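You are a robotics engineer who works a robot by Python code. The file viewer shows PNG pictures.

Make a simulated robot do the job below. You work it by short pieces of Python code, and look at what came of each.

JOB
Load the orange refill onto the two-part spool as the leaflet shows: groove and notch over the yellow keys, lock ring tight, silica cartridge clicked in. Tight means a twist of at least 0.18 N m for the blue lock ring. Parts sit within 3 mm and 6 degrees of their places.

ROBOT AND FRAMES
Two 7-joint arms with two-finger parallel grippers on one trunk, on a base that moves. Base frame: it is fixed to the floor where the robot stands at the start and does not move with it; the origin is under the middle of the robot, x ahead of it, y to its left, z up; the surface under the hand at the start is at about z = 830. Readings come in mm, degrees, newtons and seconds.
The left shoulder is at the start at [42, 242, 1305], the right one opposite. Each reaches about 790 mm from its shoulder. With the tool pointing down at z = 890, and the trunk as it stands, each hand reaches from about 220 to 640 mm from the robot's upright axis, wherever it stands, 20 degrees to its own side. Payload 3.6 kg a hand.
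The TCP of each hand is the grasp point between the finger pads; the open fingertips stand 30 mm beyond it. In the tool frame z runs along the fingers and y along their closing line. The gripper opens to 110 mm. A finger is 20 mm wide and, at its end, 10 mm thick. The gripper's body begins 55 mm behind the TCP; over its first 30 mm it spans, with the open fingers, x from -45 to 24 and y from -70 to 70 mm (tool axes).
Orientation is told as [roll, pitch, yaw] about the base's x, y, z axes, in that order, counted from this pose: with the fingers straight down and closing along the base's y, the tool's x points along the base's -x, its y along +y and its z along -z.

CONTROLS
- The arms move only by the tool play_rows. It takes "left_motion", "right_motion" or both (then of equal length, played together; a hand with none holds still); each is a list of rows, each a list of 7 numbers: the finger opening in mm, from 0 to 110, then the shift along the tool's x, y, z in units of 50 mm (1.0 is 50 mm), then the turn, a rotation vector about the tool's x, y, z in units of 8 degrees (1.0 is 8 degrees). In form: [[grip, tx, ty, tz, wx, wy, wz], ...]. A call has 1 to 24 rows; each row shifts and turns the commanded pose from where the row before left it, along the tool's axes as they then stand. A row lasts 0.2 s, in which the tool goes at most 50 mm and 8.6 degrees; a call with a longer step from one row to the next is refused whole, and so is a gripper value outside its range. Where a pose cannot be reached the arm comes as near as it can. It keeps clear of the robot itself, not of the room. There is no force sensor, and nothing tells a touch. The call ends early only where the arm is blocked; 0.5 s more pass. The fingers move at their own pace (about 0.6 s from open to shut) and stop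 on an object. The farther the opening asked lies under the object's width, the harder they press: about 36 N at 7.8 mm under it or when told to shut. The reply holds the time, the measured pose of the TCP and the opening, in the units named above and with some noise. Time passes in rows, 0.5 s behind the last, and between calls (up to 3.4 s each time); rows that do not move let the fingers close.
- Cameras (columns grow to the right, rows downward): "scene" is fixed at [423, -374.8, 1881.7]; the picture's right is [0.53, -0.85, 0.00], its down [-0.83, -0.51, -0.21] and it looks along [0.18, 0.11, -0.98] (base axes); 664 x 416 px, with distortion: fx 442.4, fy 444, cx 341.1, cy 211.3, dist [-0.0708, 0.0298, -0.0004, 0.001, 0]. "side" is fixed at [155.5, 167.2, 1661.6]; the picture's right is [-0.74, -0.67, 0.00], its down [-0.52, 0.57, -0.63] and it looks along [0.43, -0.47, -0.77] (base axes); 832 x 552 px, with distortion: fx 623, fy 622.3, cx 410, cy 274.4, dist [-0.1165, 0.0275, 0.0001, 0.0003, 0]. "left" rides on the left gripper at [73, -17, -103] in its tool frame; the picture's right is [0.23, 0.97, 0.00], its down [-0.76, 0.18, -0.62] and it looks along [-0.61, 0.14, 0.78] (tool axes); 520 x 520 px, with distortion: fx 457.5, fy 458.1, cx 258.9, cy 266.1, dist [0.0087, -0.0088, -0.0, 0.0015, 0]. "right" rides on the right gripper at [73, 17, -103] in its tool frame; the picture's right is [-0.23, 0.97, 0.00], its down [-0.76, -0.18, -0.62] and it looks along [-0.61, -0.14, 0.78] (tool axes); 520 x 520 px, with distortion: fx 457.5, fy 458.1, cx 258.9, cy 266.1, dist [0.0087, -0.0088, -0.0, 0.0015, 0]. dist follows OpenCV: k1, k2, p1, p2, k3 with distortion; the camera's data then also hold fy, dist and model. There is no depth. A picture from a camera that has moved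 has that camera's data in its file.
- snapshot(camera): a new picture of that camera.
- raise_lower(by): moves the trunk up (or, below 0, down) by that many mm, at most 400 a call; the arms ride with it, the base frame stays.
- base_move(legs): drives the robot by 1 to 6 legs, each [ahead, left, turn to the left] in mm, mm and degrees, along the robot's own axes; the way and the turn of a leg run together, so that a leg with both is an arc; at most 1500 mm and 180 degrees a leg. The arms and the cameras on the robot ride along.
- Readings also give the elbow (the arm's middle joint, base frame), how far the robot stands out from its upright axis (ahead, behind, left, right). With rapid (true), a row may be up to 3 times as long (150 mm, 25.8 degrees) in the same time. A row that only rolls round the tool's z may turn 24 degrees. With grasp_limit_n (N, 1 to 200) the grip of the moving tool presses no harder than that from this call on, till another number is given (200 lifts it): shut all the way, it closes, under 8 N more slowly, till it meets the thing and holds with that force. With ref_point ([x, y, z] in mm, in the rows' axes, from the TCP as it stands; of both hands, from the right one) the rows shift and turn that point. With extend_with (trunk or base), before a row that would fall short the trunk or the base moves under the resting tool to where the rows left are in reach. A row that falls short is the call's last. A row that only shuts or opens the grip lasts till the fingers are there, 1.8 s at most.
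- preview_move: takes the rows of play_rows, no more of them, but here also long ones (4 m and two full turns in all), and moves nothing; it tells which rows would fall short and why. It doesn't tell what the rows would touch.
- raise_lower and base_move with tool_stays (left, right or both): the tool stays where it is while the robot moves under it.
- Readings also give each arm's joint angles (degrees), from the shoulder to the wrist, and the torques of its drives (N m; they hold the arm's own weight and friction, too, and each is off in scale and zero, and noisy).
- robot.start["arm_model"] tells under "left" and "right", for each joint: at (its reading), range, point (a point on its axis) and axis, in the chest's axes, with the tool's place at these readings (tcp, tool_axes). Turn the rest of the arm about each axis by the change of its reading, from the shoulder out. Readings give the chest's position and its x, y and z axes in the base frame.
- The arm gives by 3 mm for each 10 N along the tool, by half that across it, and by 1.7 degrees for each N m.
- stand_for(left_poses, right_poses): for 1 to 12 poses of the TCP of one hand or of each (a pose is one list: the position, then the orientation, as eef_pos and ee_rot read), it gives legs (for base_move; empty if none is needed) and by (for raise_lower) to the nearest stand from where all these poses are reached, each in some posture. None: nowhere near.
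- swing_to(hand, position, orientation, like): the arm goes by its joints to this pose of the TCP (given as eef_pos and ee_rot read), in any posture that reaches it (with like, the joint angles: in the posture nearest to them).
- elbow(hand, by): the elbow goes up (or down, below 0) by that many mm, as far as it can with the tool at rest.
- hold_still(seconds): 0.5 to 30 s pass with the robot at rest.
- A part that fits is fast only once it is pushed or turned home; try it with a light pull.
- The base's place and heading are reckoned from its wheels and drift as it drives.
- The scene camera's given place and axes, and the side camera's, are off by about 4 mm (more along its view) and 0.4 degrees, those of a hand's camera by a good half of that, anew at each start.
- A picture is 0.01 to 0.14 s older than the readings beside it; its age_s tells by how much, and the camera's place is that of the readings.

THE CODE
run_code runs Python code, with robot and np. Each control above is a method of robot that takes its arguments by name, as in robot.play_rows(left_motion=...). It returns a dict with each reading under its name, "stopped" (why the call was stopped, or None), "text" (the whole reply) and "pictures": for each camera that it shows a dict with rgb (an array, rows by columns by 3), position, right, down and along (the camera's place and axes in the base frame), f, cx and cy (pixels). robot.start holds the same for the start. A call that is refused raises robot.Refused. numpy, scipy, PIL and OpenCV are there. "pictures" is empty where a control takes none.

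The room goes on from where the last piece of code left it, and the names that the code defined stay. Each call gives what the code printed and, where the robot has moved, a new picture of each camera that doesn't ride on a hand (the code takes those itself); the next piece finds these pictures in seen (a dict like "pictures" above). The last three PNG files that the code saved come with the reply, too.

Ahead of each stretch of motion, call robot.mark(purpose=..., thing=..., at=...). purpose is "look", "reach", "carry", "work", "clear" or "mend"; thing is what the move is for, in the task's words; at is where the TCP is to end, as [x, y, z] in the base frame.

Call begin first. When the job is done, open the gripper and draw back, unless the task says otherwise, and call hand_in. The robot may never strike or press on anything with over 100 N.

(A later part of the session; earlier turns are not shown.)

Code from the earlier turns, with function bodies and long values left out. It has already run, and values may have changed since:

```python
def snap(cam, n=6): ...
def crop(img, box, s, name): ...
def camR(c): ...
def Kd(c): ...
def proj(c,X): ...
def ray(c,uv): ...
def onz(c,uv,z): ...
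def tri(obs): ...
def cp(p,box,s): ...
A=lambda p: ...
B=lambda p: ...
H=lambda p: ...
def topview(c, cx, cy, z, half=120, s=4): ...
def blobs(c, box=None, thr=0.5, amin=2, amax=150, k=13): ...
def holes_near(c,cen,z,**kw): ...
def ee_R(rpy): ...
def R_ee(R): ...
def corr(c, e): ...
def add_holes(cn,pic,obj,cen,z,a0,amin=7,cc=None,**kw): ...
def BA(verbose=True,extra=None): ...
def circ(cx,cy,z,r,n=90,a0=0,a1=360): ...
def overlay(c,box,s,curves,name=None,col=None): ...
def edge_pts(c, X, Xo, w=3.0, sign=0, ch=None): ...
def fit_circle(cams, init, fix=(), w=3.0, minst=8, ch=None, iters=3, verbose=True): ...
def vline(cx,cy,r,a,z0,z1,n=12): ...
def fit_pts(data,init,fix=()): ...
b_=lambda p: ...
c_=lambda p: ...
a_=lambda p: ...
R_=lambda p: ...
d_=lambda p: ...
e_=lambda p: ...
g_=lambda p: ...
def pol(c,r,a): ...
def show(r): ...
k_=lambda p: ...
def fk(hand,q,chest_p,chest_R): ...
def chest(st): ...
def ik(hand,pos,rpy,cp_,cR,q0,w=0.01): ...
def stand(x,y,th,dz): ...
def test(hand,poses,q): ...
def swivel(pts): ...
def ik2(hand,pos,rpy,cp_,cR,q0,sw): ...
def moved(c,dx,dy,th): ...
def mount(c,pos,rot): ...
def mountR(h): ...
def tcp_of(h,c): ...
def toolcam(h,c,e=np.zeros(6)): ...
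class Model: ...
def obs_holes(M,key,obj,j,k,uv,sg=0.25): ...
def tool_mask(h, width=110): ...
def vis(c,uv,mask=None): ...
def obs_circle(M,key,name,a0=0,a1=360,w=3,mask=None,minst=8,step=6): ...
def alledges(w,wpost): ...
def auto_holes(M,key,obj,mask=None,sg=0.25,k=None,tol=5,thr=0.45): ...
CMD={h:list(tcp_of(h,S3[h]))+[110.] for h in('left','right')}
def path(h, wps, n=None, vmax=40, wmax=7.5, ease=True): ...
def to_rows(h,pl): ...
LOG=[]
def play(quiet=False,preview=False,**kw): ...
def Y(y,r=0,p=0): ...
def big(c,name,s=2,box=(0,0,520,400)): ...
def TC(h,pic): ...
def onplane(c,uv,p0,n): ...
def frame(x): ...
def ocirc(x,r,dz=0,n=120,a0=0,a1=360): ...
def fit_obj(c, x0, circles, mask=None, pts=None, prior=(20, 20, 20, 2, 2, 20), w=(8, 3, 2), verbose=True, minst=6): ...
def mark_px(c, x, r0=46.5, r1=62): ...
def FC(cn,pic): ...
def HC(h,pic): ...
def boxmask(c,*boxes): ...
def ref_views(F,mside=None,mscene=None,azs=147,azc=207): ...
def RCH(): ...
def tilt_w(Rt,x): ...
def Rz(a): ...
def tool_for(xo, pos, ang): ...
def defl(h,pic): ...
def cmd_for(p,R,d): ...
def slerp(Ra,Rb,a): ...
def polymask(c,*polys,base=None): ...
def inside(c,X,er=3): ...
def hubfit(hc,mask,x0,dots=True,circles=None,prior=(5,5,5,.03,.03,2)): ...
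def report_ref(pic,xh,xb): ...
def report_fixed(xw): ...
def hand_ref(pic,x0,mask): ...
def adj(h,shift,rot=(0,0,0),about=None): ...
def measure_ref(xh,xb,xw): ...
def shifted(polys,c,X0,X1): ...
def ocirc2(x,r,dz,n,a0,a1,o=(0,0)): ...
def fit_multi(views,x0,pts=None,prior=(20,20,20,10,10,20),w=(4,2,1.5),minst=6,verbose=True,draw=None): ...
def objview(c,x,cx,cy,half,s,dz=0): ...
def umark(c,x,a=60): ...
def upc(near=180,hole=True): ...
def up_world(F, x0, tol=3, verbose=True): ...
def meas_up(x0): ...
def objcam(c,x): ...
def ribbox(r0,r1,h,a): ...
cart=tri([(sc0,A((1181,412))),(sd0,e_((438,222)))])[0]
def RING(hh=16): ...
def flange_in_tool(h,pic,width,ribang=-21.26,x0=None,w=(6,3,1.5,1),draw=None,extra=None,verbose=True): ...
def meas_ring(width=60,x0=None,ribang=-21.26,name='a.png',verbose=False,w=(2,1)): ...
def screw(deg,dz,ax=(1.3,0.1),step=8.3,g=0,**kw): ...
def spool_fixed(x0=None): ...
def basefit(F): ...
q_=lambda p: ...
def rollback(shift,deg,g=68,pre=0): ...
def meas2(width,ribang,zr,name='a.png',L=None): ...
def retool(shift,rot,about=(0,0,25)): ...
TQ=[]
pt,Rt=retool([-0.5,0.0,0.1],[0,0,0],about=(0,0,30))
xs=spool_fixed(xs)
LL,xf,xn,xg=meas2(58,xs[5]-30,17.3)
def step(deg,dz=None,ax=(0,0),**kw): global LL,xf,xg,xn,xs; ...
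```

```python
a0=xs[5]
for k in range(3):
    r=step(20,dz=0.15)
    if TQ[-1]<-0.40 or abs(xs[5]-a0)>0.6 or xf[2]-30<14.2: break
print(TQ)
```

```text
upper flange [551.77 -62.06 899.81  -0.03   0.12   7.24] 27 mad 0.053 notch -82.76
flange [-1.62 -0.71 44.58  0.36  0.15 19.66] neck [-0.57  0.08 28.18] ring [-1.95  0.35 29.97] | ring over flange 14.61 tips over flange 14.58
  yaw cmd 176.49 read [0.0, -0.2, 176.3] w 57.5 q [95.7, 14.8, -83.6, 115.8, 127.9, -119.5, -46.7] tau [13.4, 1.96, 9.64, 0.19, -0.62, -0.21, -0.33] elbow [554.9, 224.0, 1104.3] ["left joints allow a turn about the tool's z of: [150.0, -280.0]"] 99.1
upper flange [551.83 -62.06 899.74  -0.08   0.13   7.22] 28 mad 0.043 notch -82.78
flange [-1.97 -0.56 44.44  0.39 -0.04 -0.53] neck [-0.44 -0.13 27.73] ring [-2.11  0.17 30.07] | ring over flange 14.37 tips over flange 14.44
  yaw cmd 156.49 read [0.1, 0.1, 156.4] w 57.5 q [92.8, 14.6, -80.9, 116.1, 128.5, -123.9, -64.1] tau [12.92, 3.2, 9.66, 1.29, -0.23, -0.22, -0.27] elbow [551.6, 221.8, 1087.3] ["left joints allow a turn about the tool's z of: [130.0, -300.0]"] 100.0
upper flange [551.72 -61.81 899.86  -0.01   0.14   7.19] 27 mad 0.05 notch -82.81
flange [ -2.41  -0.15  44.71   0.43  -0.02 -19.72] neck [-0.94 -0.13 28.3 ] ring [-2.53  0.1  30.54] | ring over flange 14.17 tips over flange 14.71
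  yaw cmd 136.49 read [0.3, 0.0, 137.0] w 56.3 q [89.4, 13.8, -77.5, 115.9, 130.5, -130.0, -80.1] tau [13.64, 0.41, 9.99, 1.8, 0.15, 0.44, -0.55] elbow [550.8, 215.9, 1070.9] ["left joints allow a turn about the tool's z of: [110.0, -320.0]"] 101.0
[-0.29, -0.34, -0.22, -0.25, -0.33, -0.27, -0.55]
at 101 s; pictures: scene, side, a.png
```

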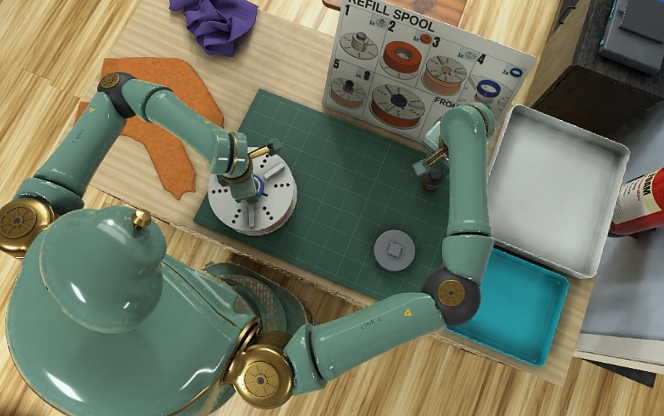

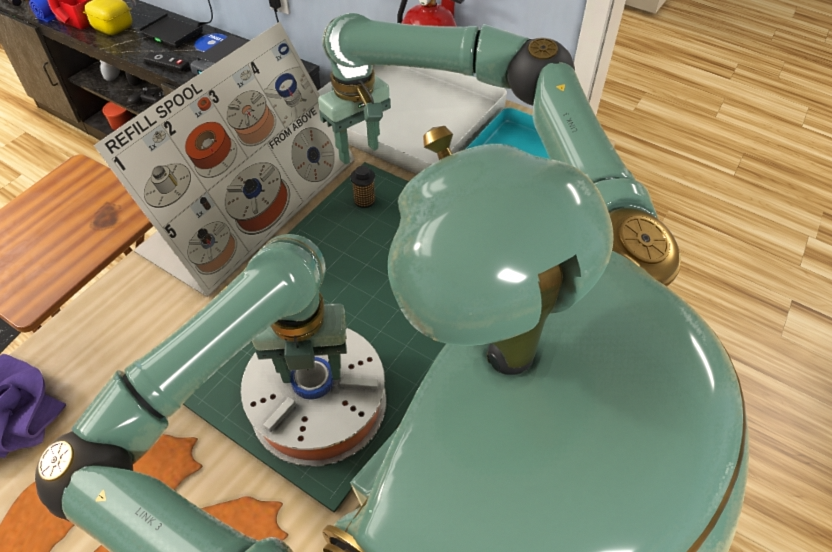

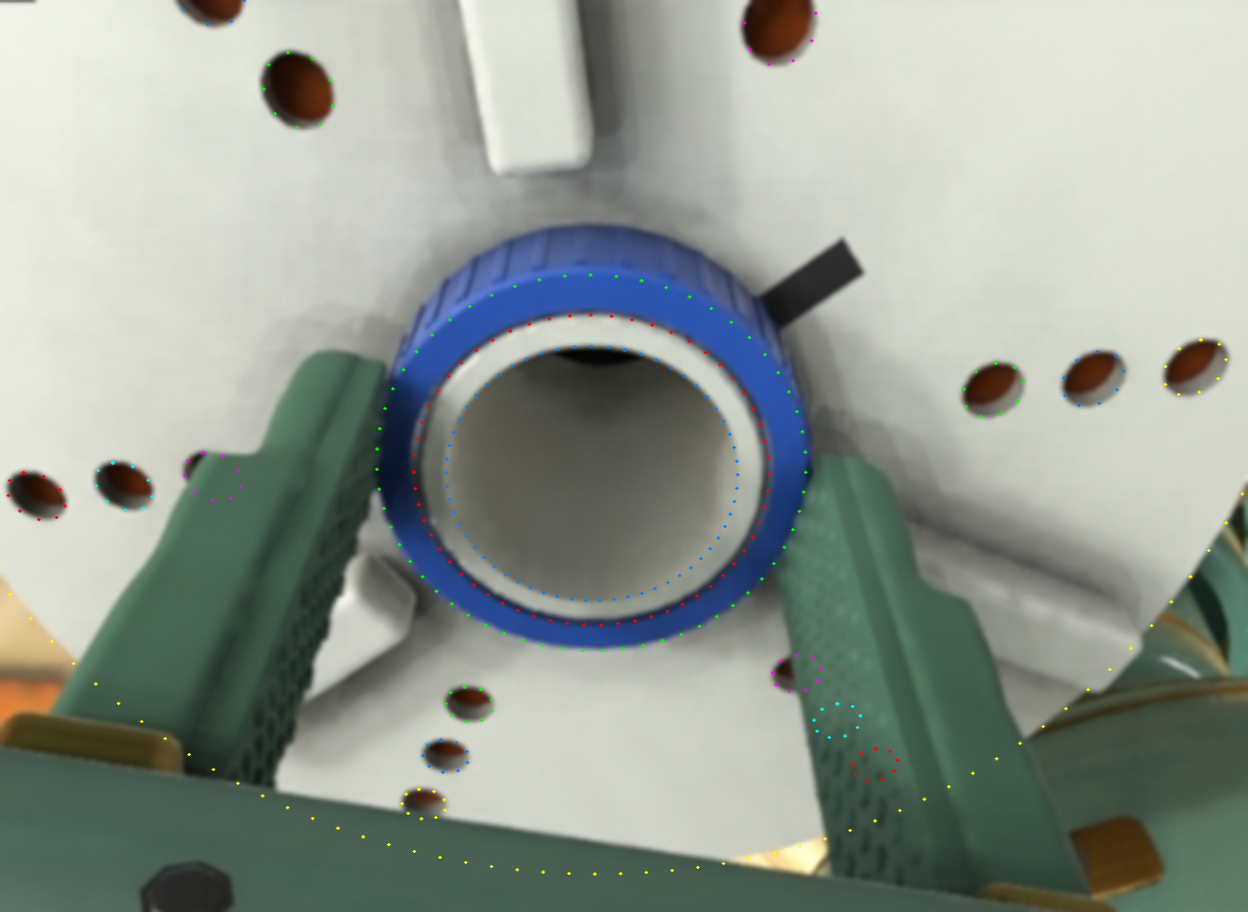

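```python
s=robot.snapshot(camera='left'); print([k for k in s.keys()]); print(s['text'][:600])
for r_ in LOG[-8:]: print(r_['t'],r_['left_joint torques'][6],r_['left_ee_rot'],r_['left_width'])
```

```text
['stopped', 'text', 'taken', 'pictures']
taken
92.2 -0.28 [0.3, 0.5, -33.6] 67.9
92.9 -0.17 [0.1, 0.5, -33.5] 61.6
94.1 -0.22 [-0.2, 0.3, -33.5] 57.5
96.3 -0.22 [-0.1, -0.2, -103.7] 57.5
98.2 -0.25 [0.0, -0.5, -163.5] 57.5
99.1 -0.33 [0.0, -0.2, 176.3] 57.5
100.0 -0.27 [0.1, 0.1, 156.4] 57.5
101.0 -0.55 [0.3, 0.0, 137.0] 56.3
at 101 s; pictures: none, as the robot has not moved
```

```python
p,R,_=CMD['left']
c=p+R@np.array([-0.4,0,0])
def rolled(a,dz,g): 
    Q=Rz(a); return (c+Q@(p-c)+[0,0,dz],Q@R,g)
pl=[rolled(0.8,0.8,64),rolled(1.5,1.2,64),rolled(9,1.2,64),rolled(17,1.2,64),rolled(24.5,1.0,64),rolled(24.5,-3,64),rolled(24.5,-8,64)]
robot.mark(purpose='work',thing='blue lock ring',at=pl[-1][0].tolist())
r=play(left=pl)
xs=spool_fixed(xs)
LL,xf,xn,xg=meas2(64,xs[5]-30,16)
```

```text
left cmd [552.7 -61.6 936.6] [  0.16   0.12 160.99] read [552.9, -64.4, 936.1] [0.1, -0.3, 160.9] w 64.3 
   q [91.3, 14.5, -81.5, 115.6, 127.0, -123.5, -60.5] tau [13.58, 0.78, 9.39, 1.67, -0.09, 0.21, -0.23] elbow [552.0, 221.8, 1083.2]
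t 102.6 chest [250.0, -94.8, 1134.1]
upper flange [551.73 -61.81 899.82   0.05   0.13   7.2 ] 28 mad 0.061 notch -82.8
flange [-2.36 -0.75 35.8   0.43  0.11  3.88] neck [-1.13 -0.12 19.39] ring [-2.67  0.15 21.41] | ring over flange 14.39 tips over flange 5.8
at 103 s; pictures: scene, side, a.png
```

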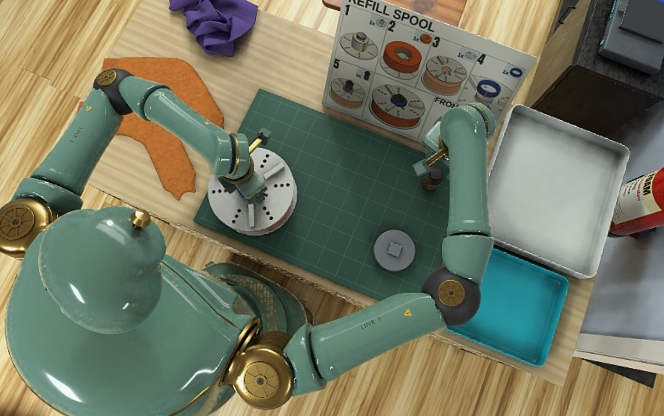

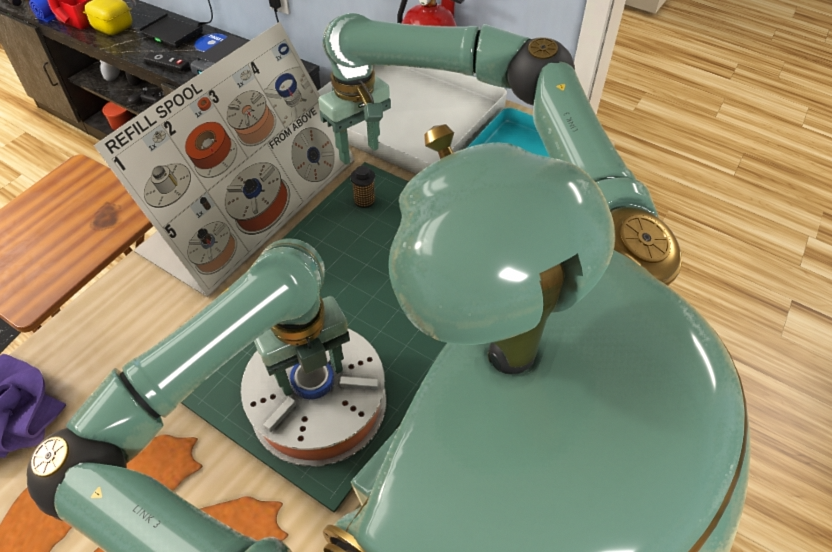

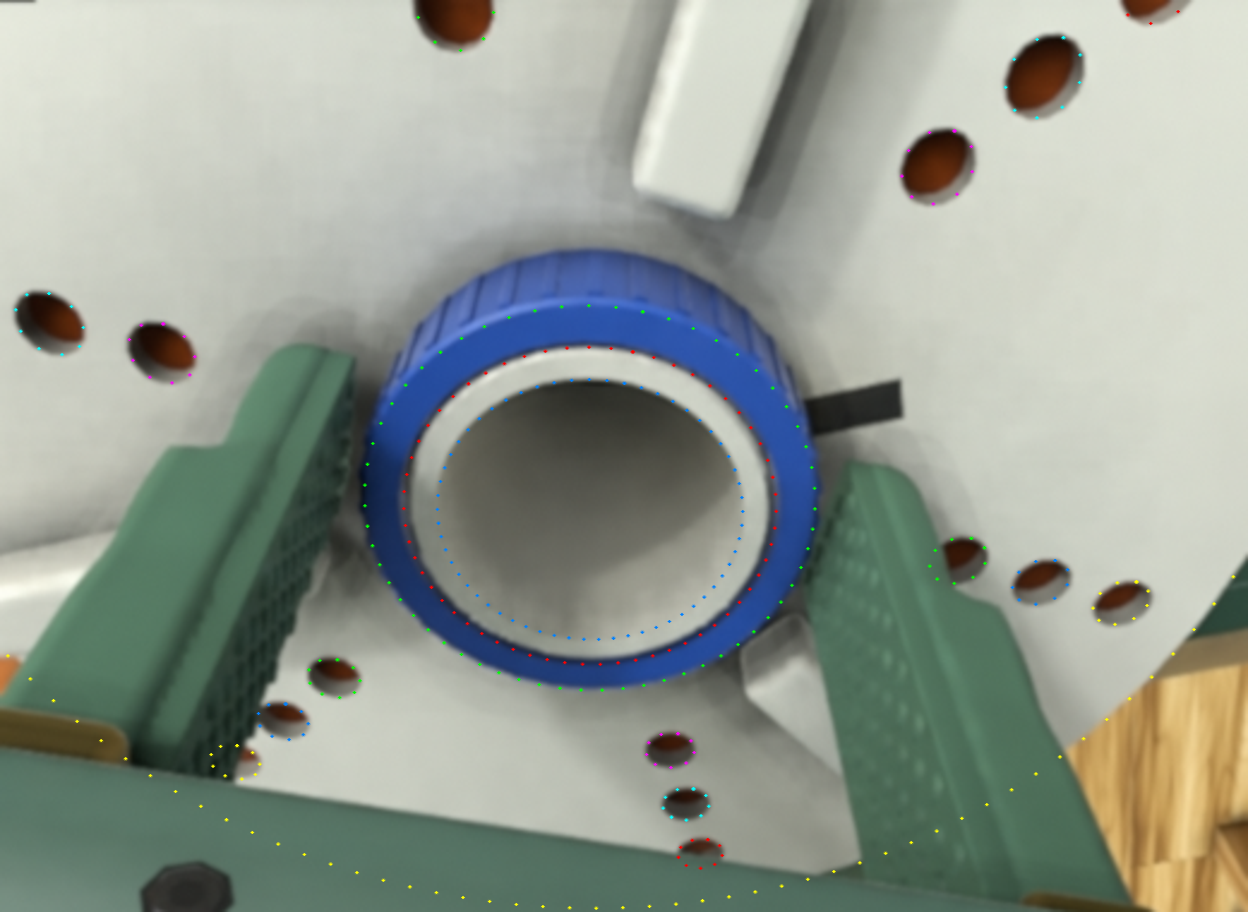

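```python
pt,Rt=retool([-0.6,0,0],[0,0,0])
r=play(left=[(pt,Rt,0)]*4,grasp_limit_n=200)
Lb=snap('left',4); _,xfb,_,_=meas2(58,xs[5]-30,16,L=Lb,name='b.png')
r=step(6,dz=0.1,ax=(-0.5,0),step=2.5) if False else screw(6,0.1,ax=(-0.5,0),step=2.5)
xs=spool_fixed(xs); LL,xf,xn,xg=meas2(58,xs[5]-30,16)
```

```text
left cmd [552.2 -61.4 936.6] [  0.16   0.12 160.99] read [552.6, -64.2, 936.6] [0.4, 0.0, 160.9] w 56.9 
   q [91.3, 14.7, -81.4, 116.1, 126.6, -123.4, -60.3] tau [13.33, 1.28, 9.42, 2.47, 0.4, 0.48, -0.21] elbow [551.3, 222.5, 1080.0]
t 103.8 chest [250.3, -95.0, 1134.1]
flange [-2.28 -0.65 35.92  0.6  -0.21  3.93] neck [-0.95 -0.02 19.51] ring [-2.51  0.3  21.58] | ring over flange 14.33 tips over flange 5.92
left cmd [552.2 -61.4 936.5] [  0.16   0.12 154.99] read [551.6, -64.0, 937.2] [0.3, -0.1, 156.1] w 56.9 
   q [90.7, 14.6, -80.8, 116.1, 127.0, -124.4, -64.5] tau [13.15, 0.9, 10.02, 2.88, 0.22, 0.05, -0.82] elbow [552.3, 224.5, 1077.8]
t 104.7 chest [250.1, -94.9, 1134.1]
upper flange [551.09 -61.62 899.86   0.02   0.12   6.18] 28 mad 0.045 notch -83.82
flange [-2.34 -0.58 36.    0.54 -0.19  0.57] neck [-1.01 -0.01 19.59] ring [-2.56  0.3  21.67] | ring over flange 14.33 tips over flange 6.0
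at 105 s; pictures: scene, side, b.png, a.png
```

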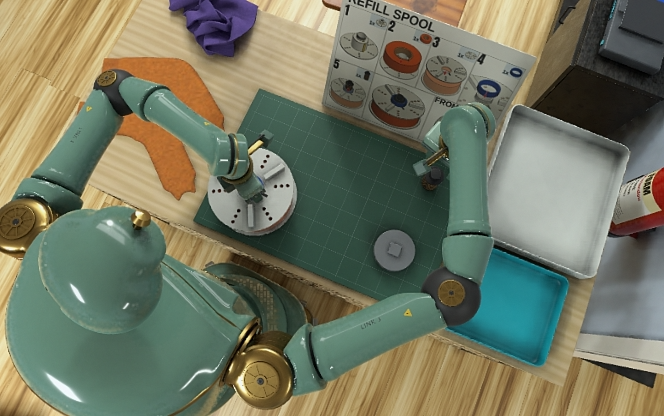

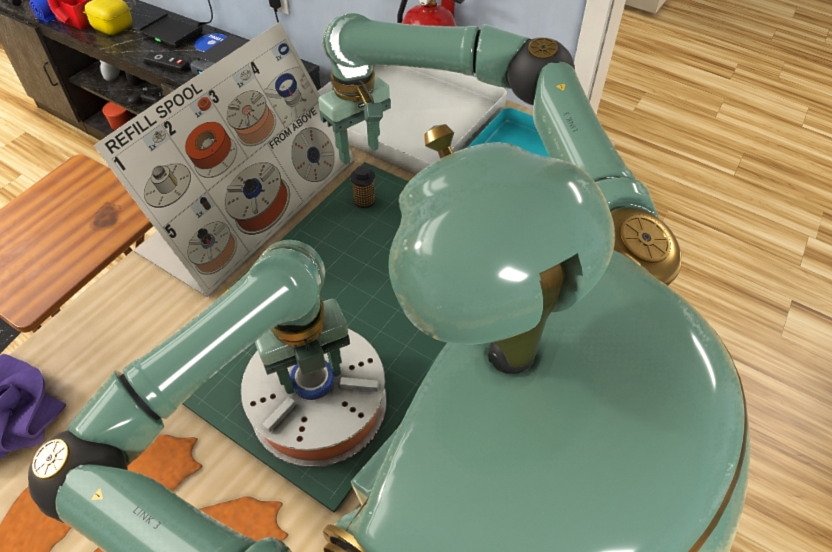

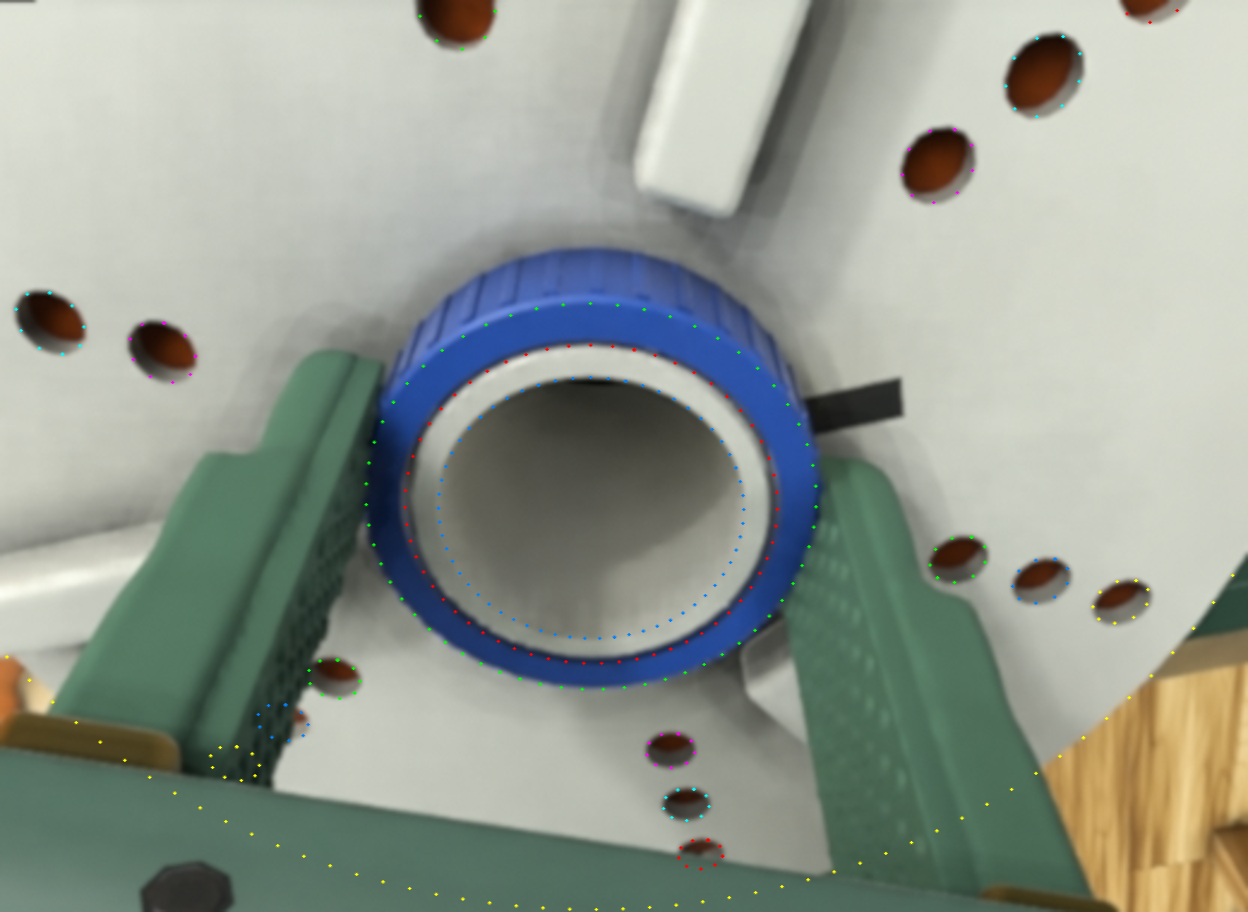

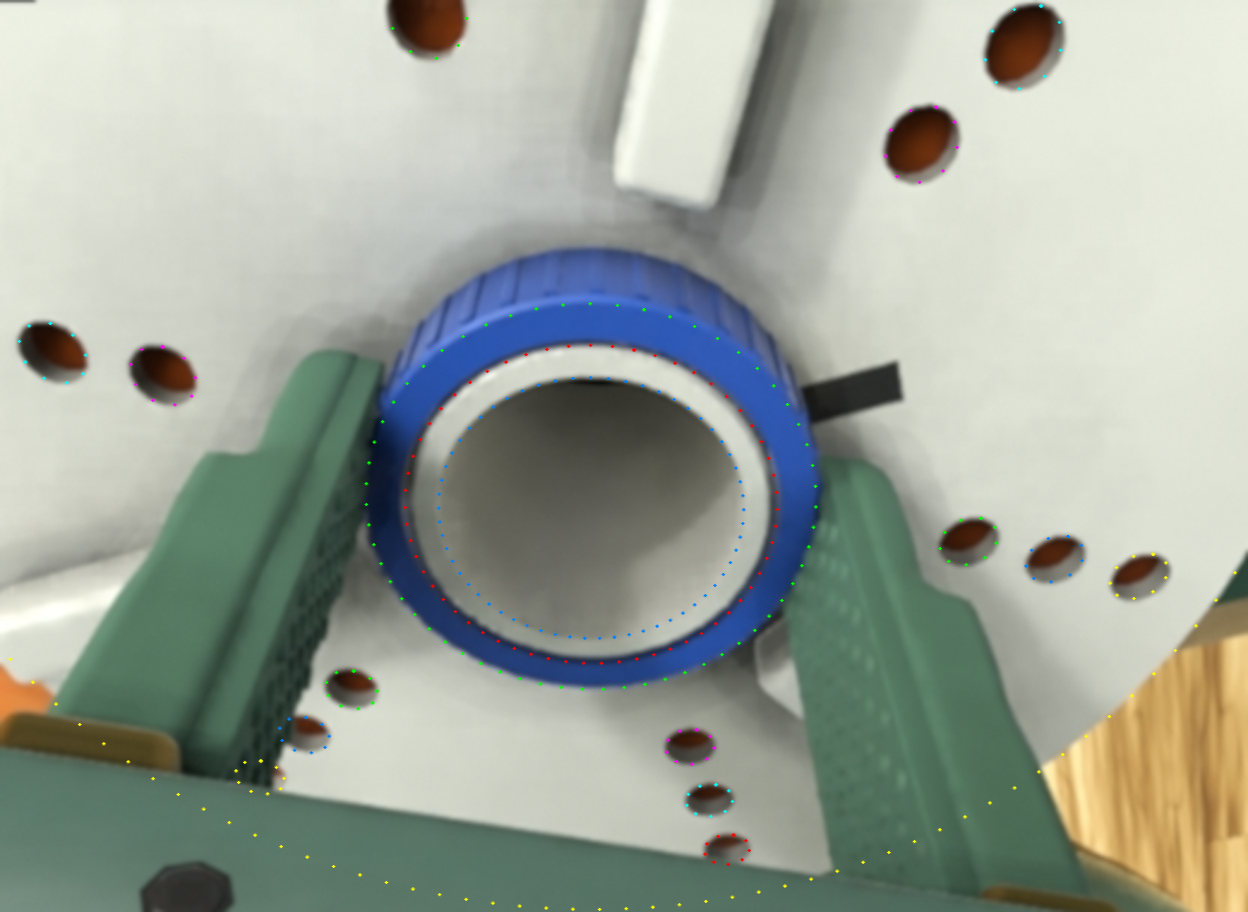

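```python
Sc=snap('scene',6); Sd=snap('side',6)
crop(Sc['rgb'],(320,0,540,150),5,'a.png'); crop(Sd['rgb'],(90,20,400,300),3.6,'b.png')
R2=snap('right',4); big(R2,'c.png',2,(0,0,520,520))
print(cart, CMD['right'][0], R_ee(CMD['right'][1]), CMD['right'][2])
```

```text
[ 803.372 -408.062  913.404] [ 803.372 -408.062  985.   ] [  0.   0. -10.] 50
at 105 s; pictures: a.png, b.png, c.png
```

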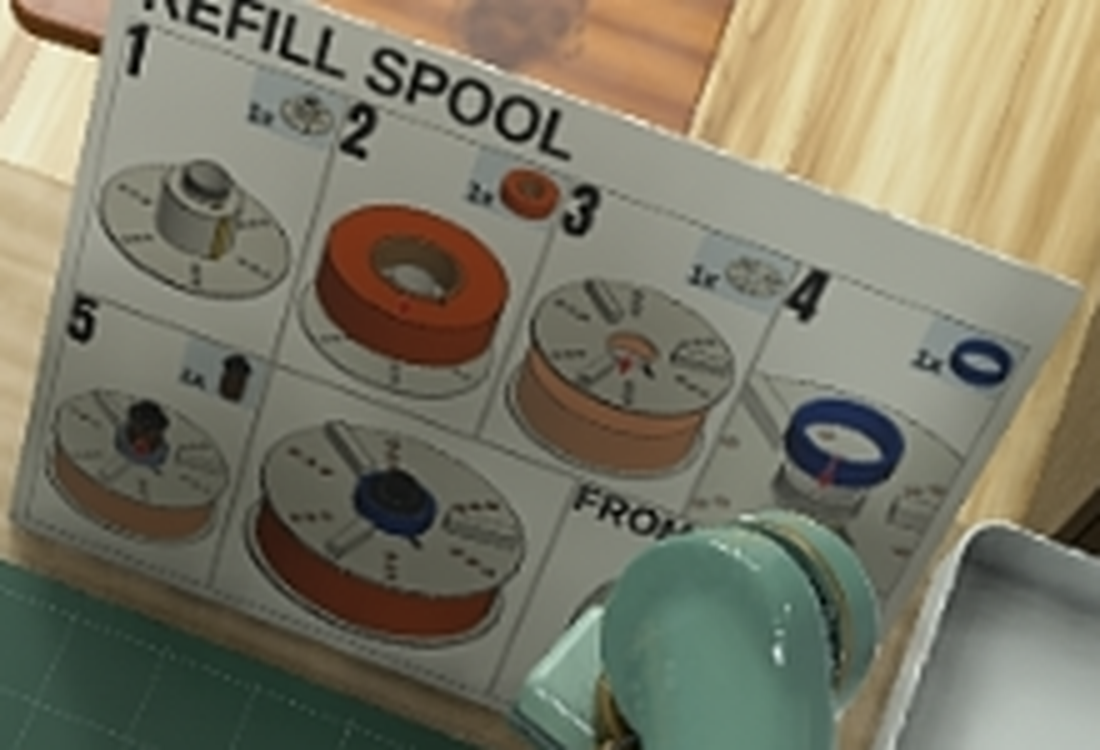

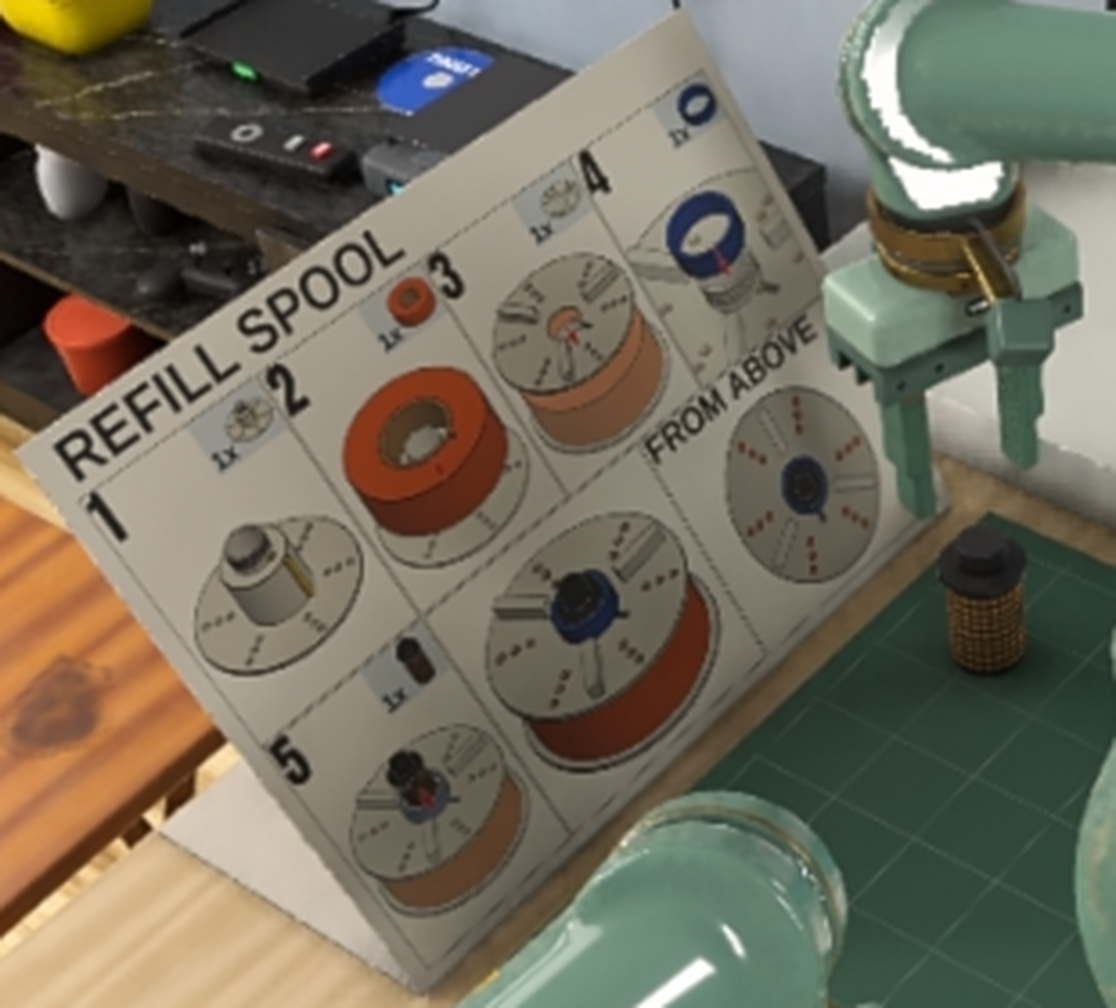

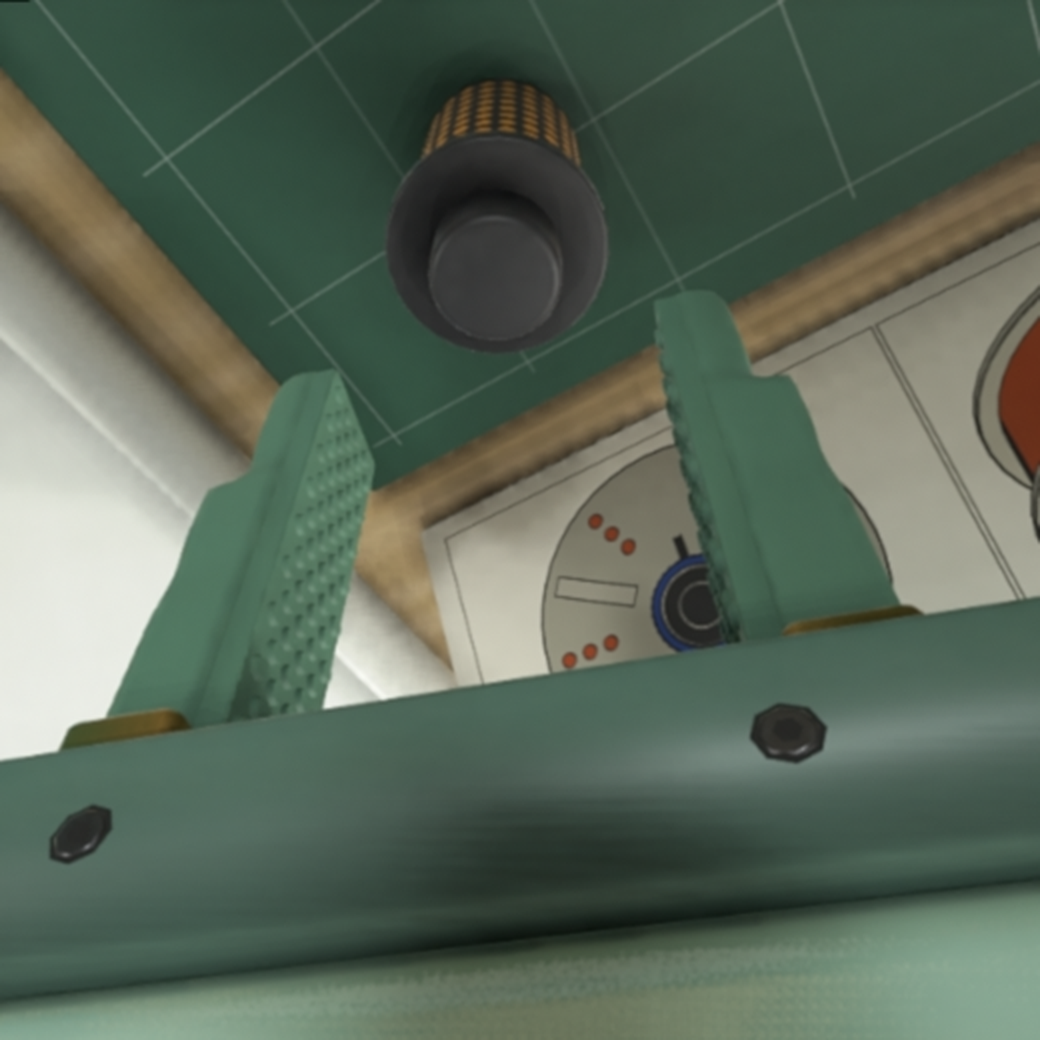

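```python
tc=TC('right',R2); pR,RR=tcp_of('right',R2)
print('tcp',pR.round(2),R_ee(RR).round(2))
c0=RR.T@(cart-pR); print('expected knob top in tool',c0.round(2))
x=np.r_[c0,0,0,0]
overlay(tc,(160,10,340,200),6,[ocirc(x,12.5,0,50),ocirc(x,23,14.4,70),ocirc(x,18.7,77.7,60),ocirc(x,12.5,14.4,50)],'a.png')
```

```text
tcp [ 803.67 -408.13  983.74] [-0.18 -0.07 -9.73]
expected knob top in tool [ 0.39  0.24 70.34]
at 105 s; pictures: a.png
```

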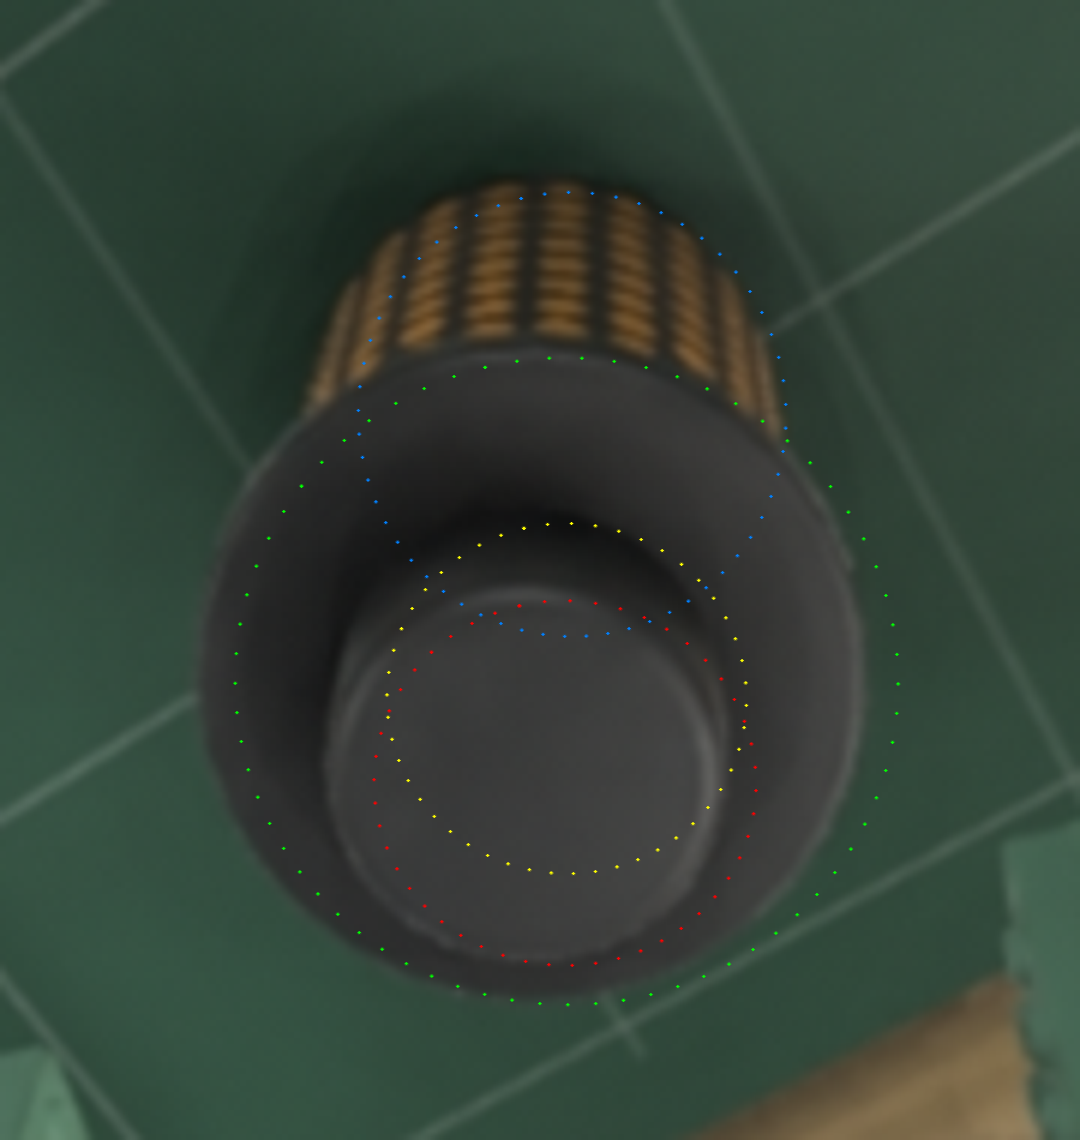

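```python
m=tool_mask('right',50)
xc0=np.r_[c0+[1.2,-2.3,0],0,0,0]
for rc in (22.5,23,23.5):
    xc=fit_multi([(tc,[(rc,14.4,(-1,1.5,-.5),60,300)],m)],xc0,prior=(10,10,10,.01,.01,.01),w=(4,2,1.5),minst=2)
    print(rc,(pR+RR@xc[:3]).round(2))
xc=fit_multi([(tc,[(23,14.4,(-1,1.5,-.5),60,300)],m)],xc0,prior=(10,10,.05,.01,.01,.01),w=(4,2,1.5),minst=2)
print((pR+RR@xc[:3]).round(2))
overlay(tc,(160,10,340,200),6,[ocirc(xc,13,0,50),ocirc(xc,23,14.4,70),ocirc(xc,18.7,77.7,60),ocirc(xc,13,14.4,50),ocirc(xc,18.7,17.4,60)],'a.png')
FS=FC('side',Sd); cw=pR+RR@xc[:3]
overlay(FS,(335,150,395,220),14,[circ(cw[0],cw[1],cw[2],13,40),circ(cw[0],cw[1],cw[2]-14.4,23,50),circ(cw[0],cw[1],cw[2]-77.7,18.7,50)],'b.png')
```

```text
fit [ 4.27 -1.2  63.5   0.   -0.   -0.  ] mad 0.159 [60] sd [0.23 0.08 0.43 0.01 0.01 0.01]
22.5 [ 799.3  -408.8   920.24]
fit [ 2.62 -1.65 67.7   0.   -0.   -0.  ] mad 0.182 [60] sd [0.22 0.08 0.41 0.01 0.01 0.01]
23 [ 800.86 -409.54  916.05]
fit [ 1.21 -2.09 71.51  0.   -0.    0.  ] mad 0.188 [60] sd [0.24 0.08 0.45 0.01 0.01 0.01]
23.5 [ 802.17 -410.23  912.24]
fit [ 1.24 -2.04 70.32  0.   -0.    0.  ] mad 0.226 [59] sd [0.06 0.06 0.05 0.01 0.01 0.01]
[ 802.15 -410.17  913.43]
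at 105 s; pictures: a.png, b.png
```

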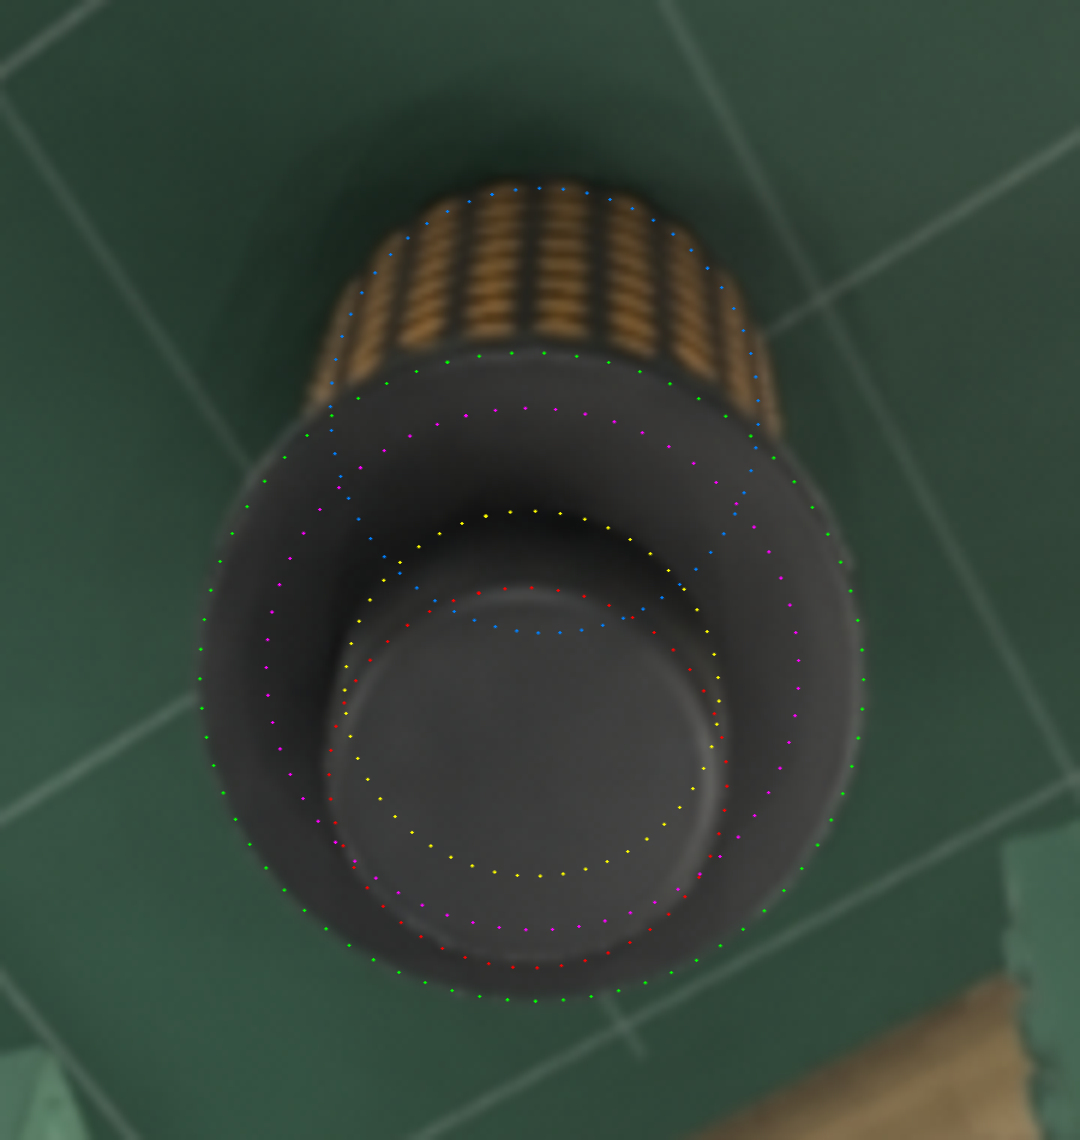

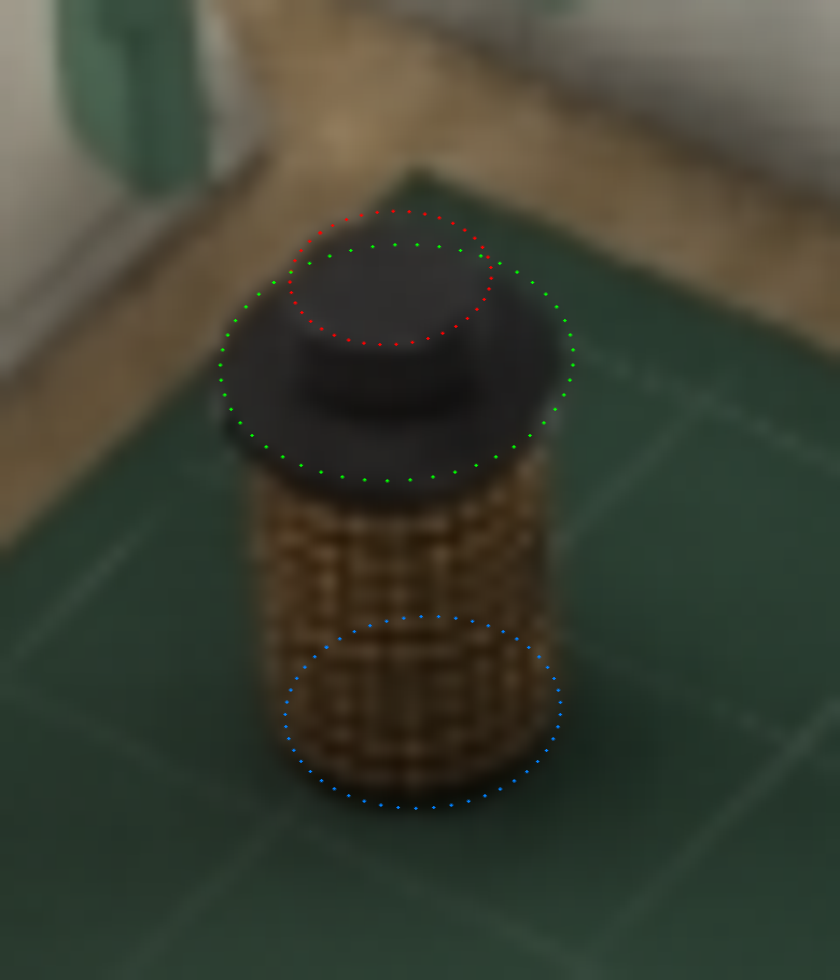

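```python
p,R,_=CMD['left']
rel=[(p,Rz(0.6)@R,64),(p+[0,0,0.3],Rz(1.0)@R,64),(p+[0,0,1],Rz(1.0)@R,64)]
sav=list(CMD['left']); CMD['left']=list(rel[-1])
out=path('left',[(p+[0,0,25],Rz(1)@R,64),(p+[8,15,60],Rz(3)@R,64),(np.array([650,150,1050.]),Rz(25)@R,64)],vmax=40)
CMD['left']=sav
plL=rel+out
pr,Rr,_=CMD['right']; pg=pr+Rr@np.array([1.1,-2.04,0]); pg[2]=933.0
plR=[(pr,Rr,50)]*(len(plL)-6)+path('right',[(pg+[0,0,25],Rr,42),(pg,Rr,42)],n=6)
print(len(plL),len(plR),pg)
play(left=plL,right=plR,preview=True)
# leaflet corners in the base frame
Fs=FC('scene',Sc)
for a,b in (((325,107),(178,285)),):
    print(onz(Fs,np.array([a],float),835))
```

```text
13 13 [ 801.934 -409.88   933.   ]
every row is in reach
[[837.427 -83.655 835.   ]]
at 105 s; pictures: scene, side
```

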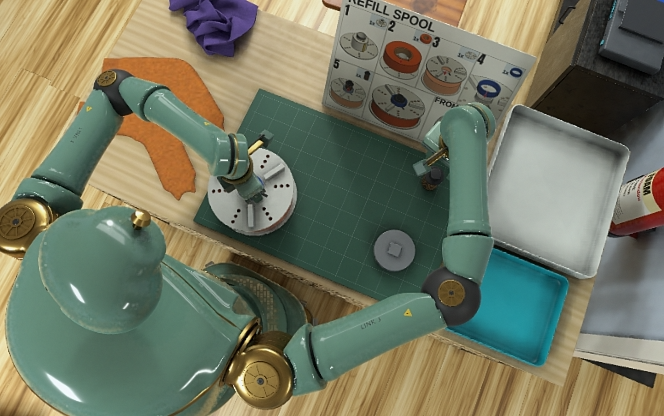

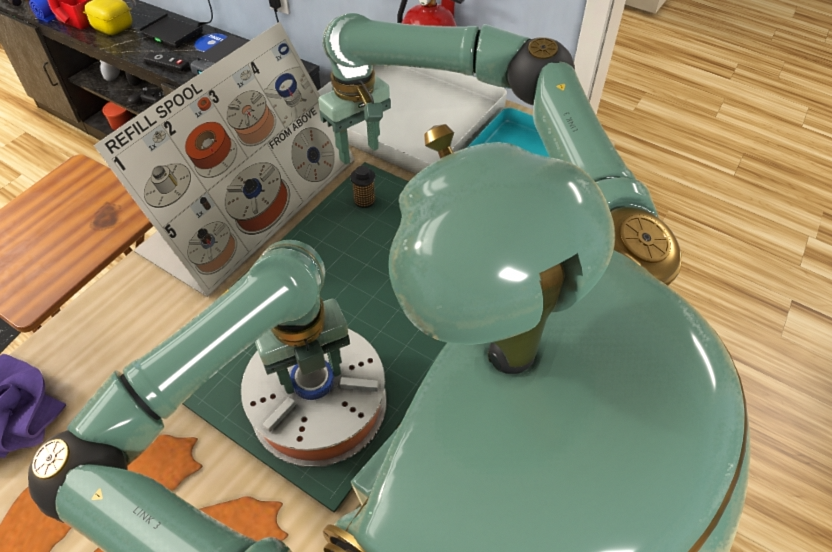

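```python
sav=list(CMD['left']); CMD['left']=list(rel[-1])
pe=np.array([628,128,1105.])
out=path('left',[(p+[0,0,25],Rz(1)@R,64),(p+[8,15,62],Rz(10)@R,64),(pe,Rz(85)@R,64)],vmax=40,wmax=7.7)
CMD['left']=sav
plL=rel+out
plR=[(pr,Rr,50)]*(len(plL)-6)+path('right',[(pg+[0,0,25],Rr,42),(pg,Rr,42)],n=6)
print(len(plL))
txt=robot.preview_move(left_motion=to_rows('left',plL),right_motion=to_rows('right',plR))['text']; print(txt)
if 'every row' in txt:
    k=len(plL)
    robot.mark(purpose='clear',thing='blue lock ring',at=pe.tolist())
    r=play(left=plL,right=plR)
    xs=spool_fixed(xs)
    R3=snap('right',4); L3=snap('left',4); big(R3,'a.png',2); big(L3,'b.png',2)
```

```text
16
every row is in reach
left cmd [ 628.  128. 1105.] [   0.16    0.12 -120.01] read [629.5, 124.5, 1103.5] [-0.2, 0.1, -120.0] w 64.2 
   q [128.1, 42.5, -94.1, 105.0, 154.6, -121.9, -18.8] tau [13.03, 0.67, 9.04, -1.41, -0.1, 0.33, -0.17] elbow [462.4, 355.4, 1241.2]
right cmd [ 801.9 -409.9  933. ] [  0.   0. -10.] read [805.6, -410.3, 933.5] [0.0, -0.1, -9.5] w 42.1 
   q [110.2, 45.3, -106.9, 70.5, 129.5, -98.6, 67.7] tau [13.98, -1.47, 5.12, -0.58, 0.2, -0.03, 0.08] elbow [537.3, -516.7, 1158.1]
t 108.4 chest [249.7, -94.5, 1133.8]
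upper flange [550.9  -61.51 899.92   0.06   0.04   5.76] 36 mad 0.039 notch -84.24
at 108 s; pictures: scene, side, a.png, b.png
```

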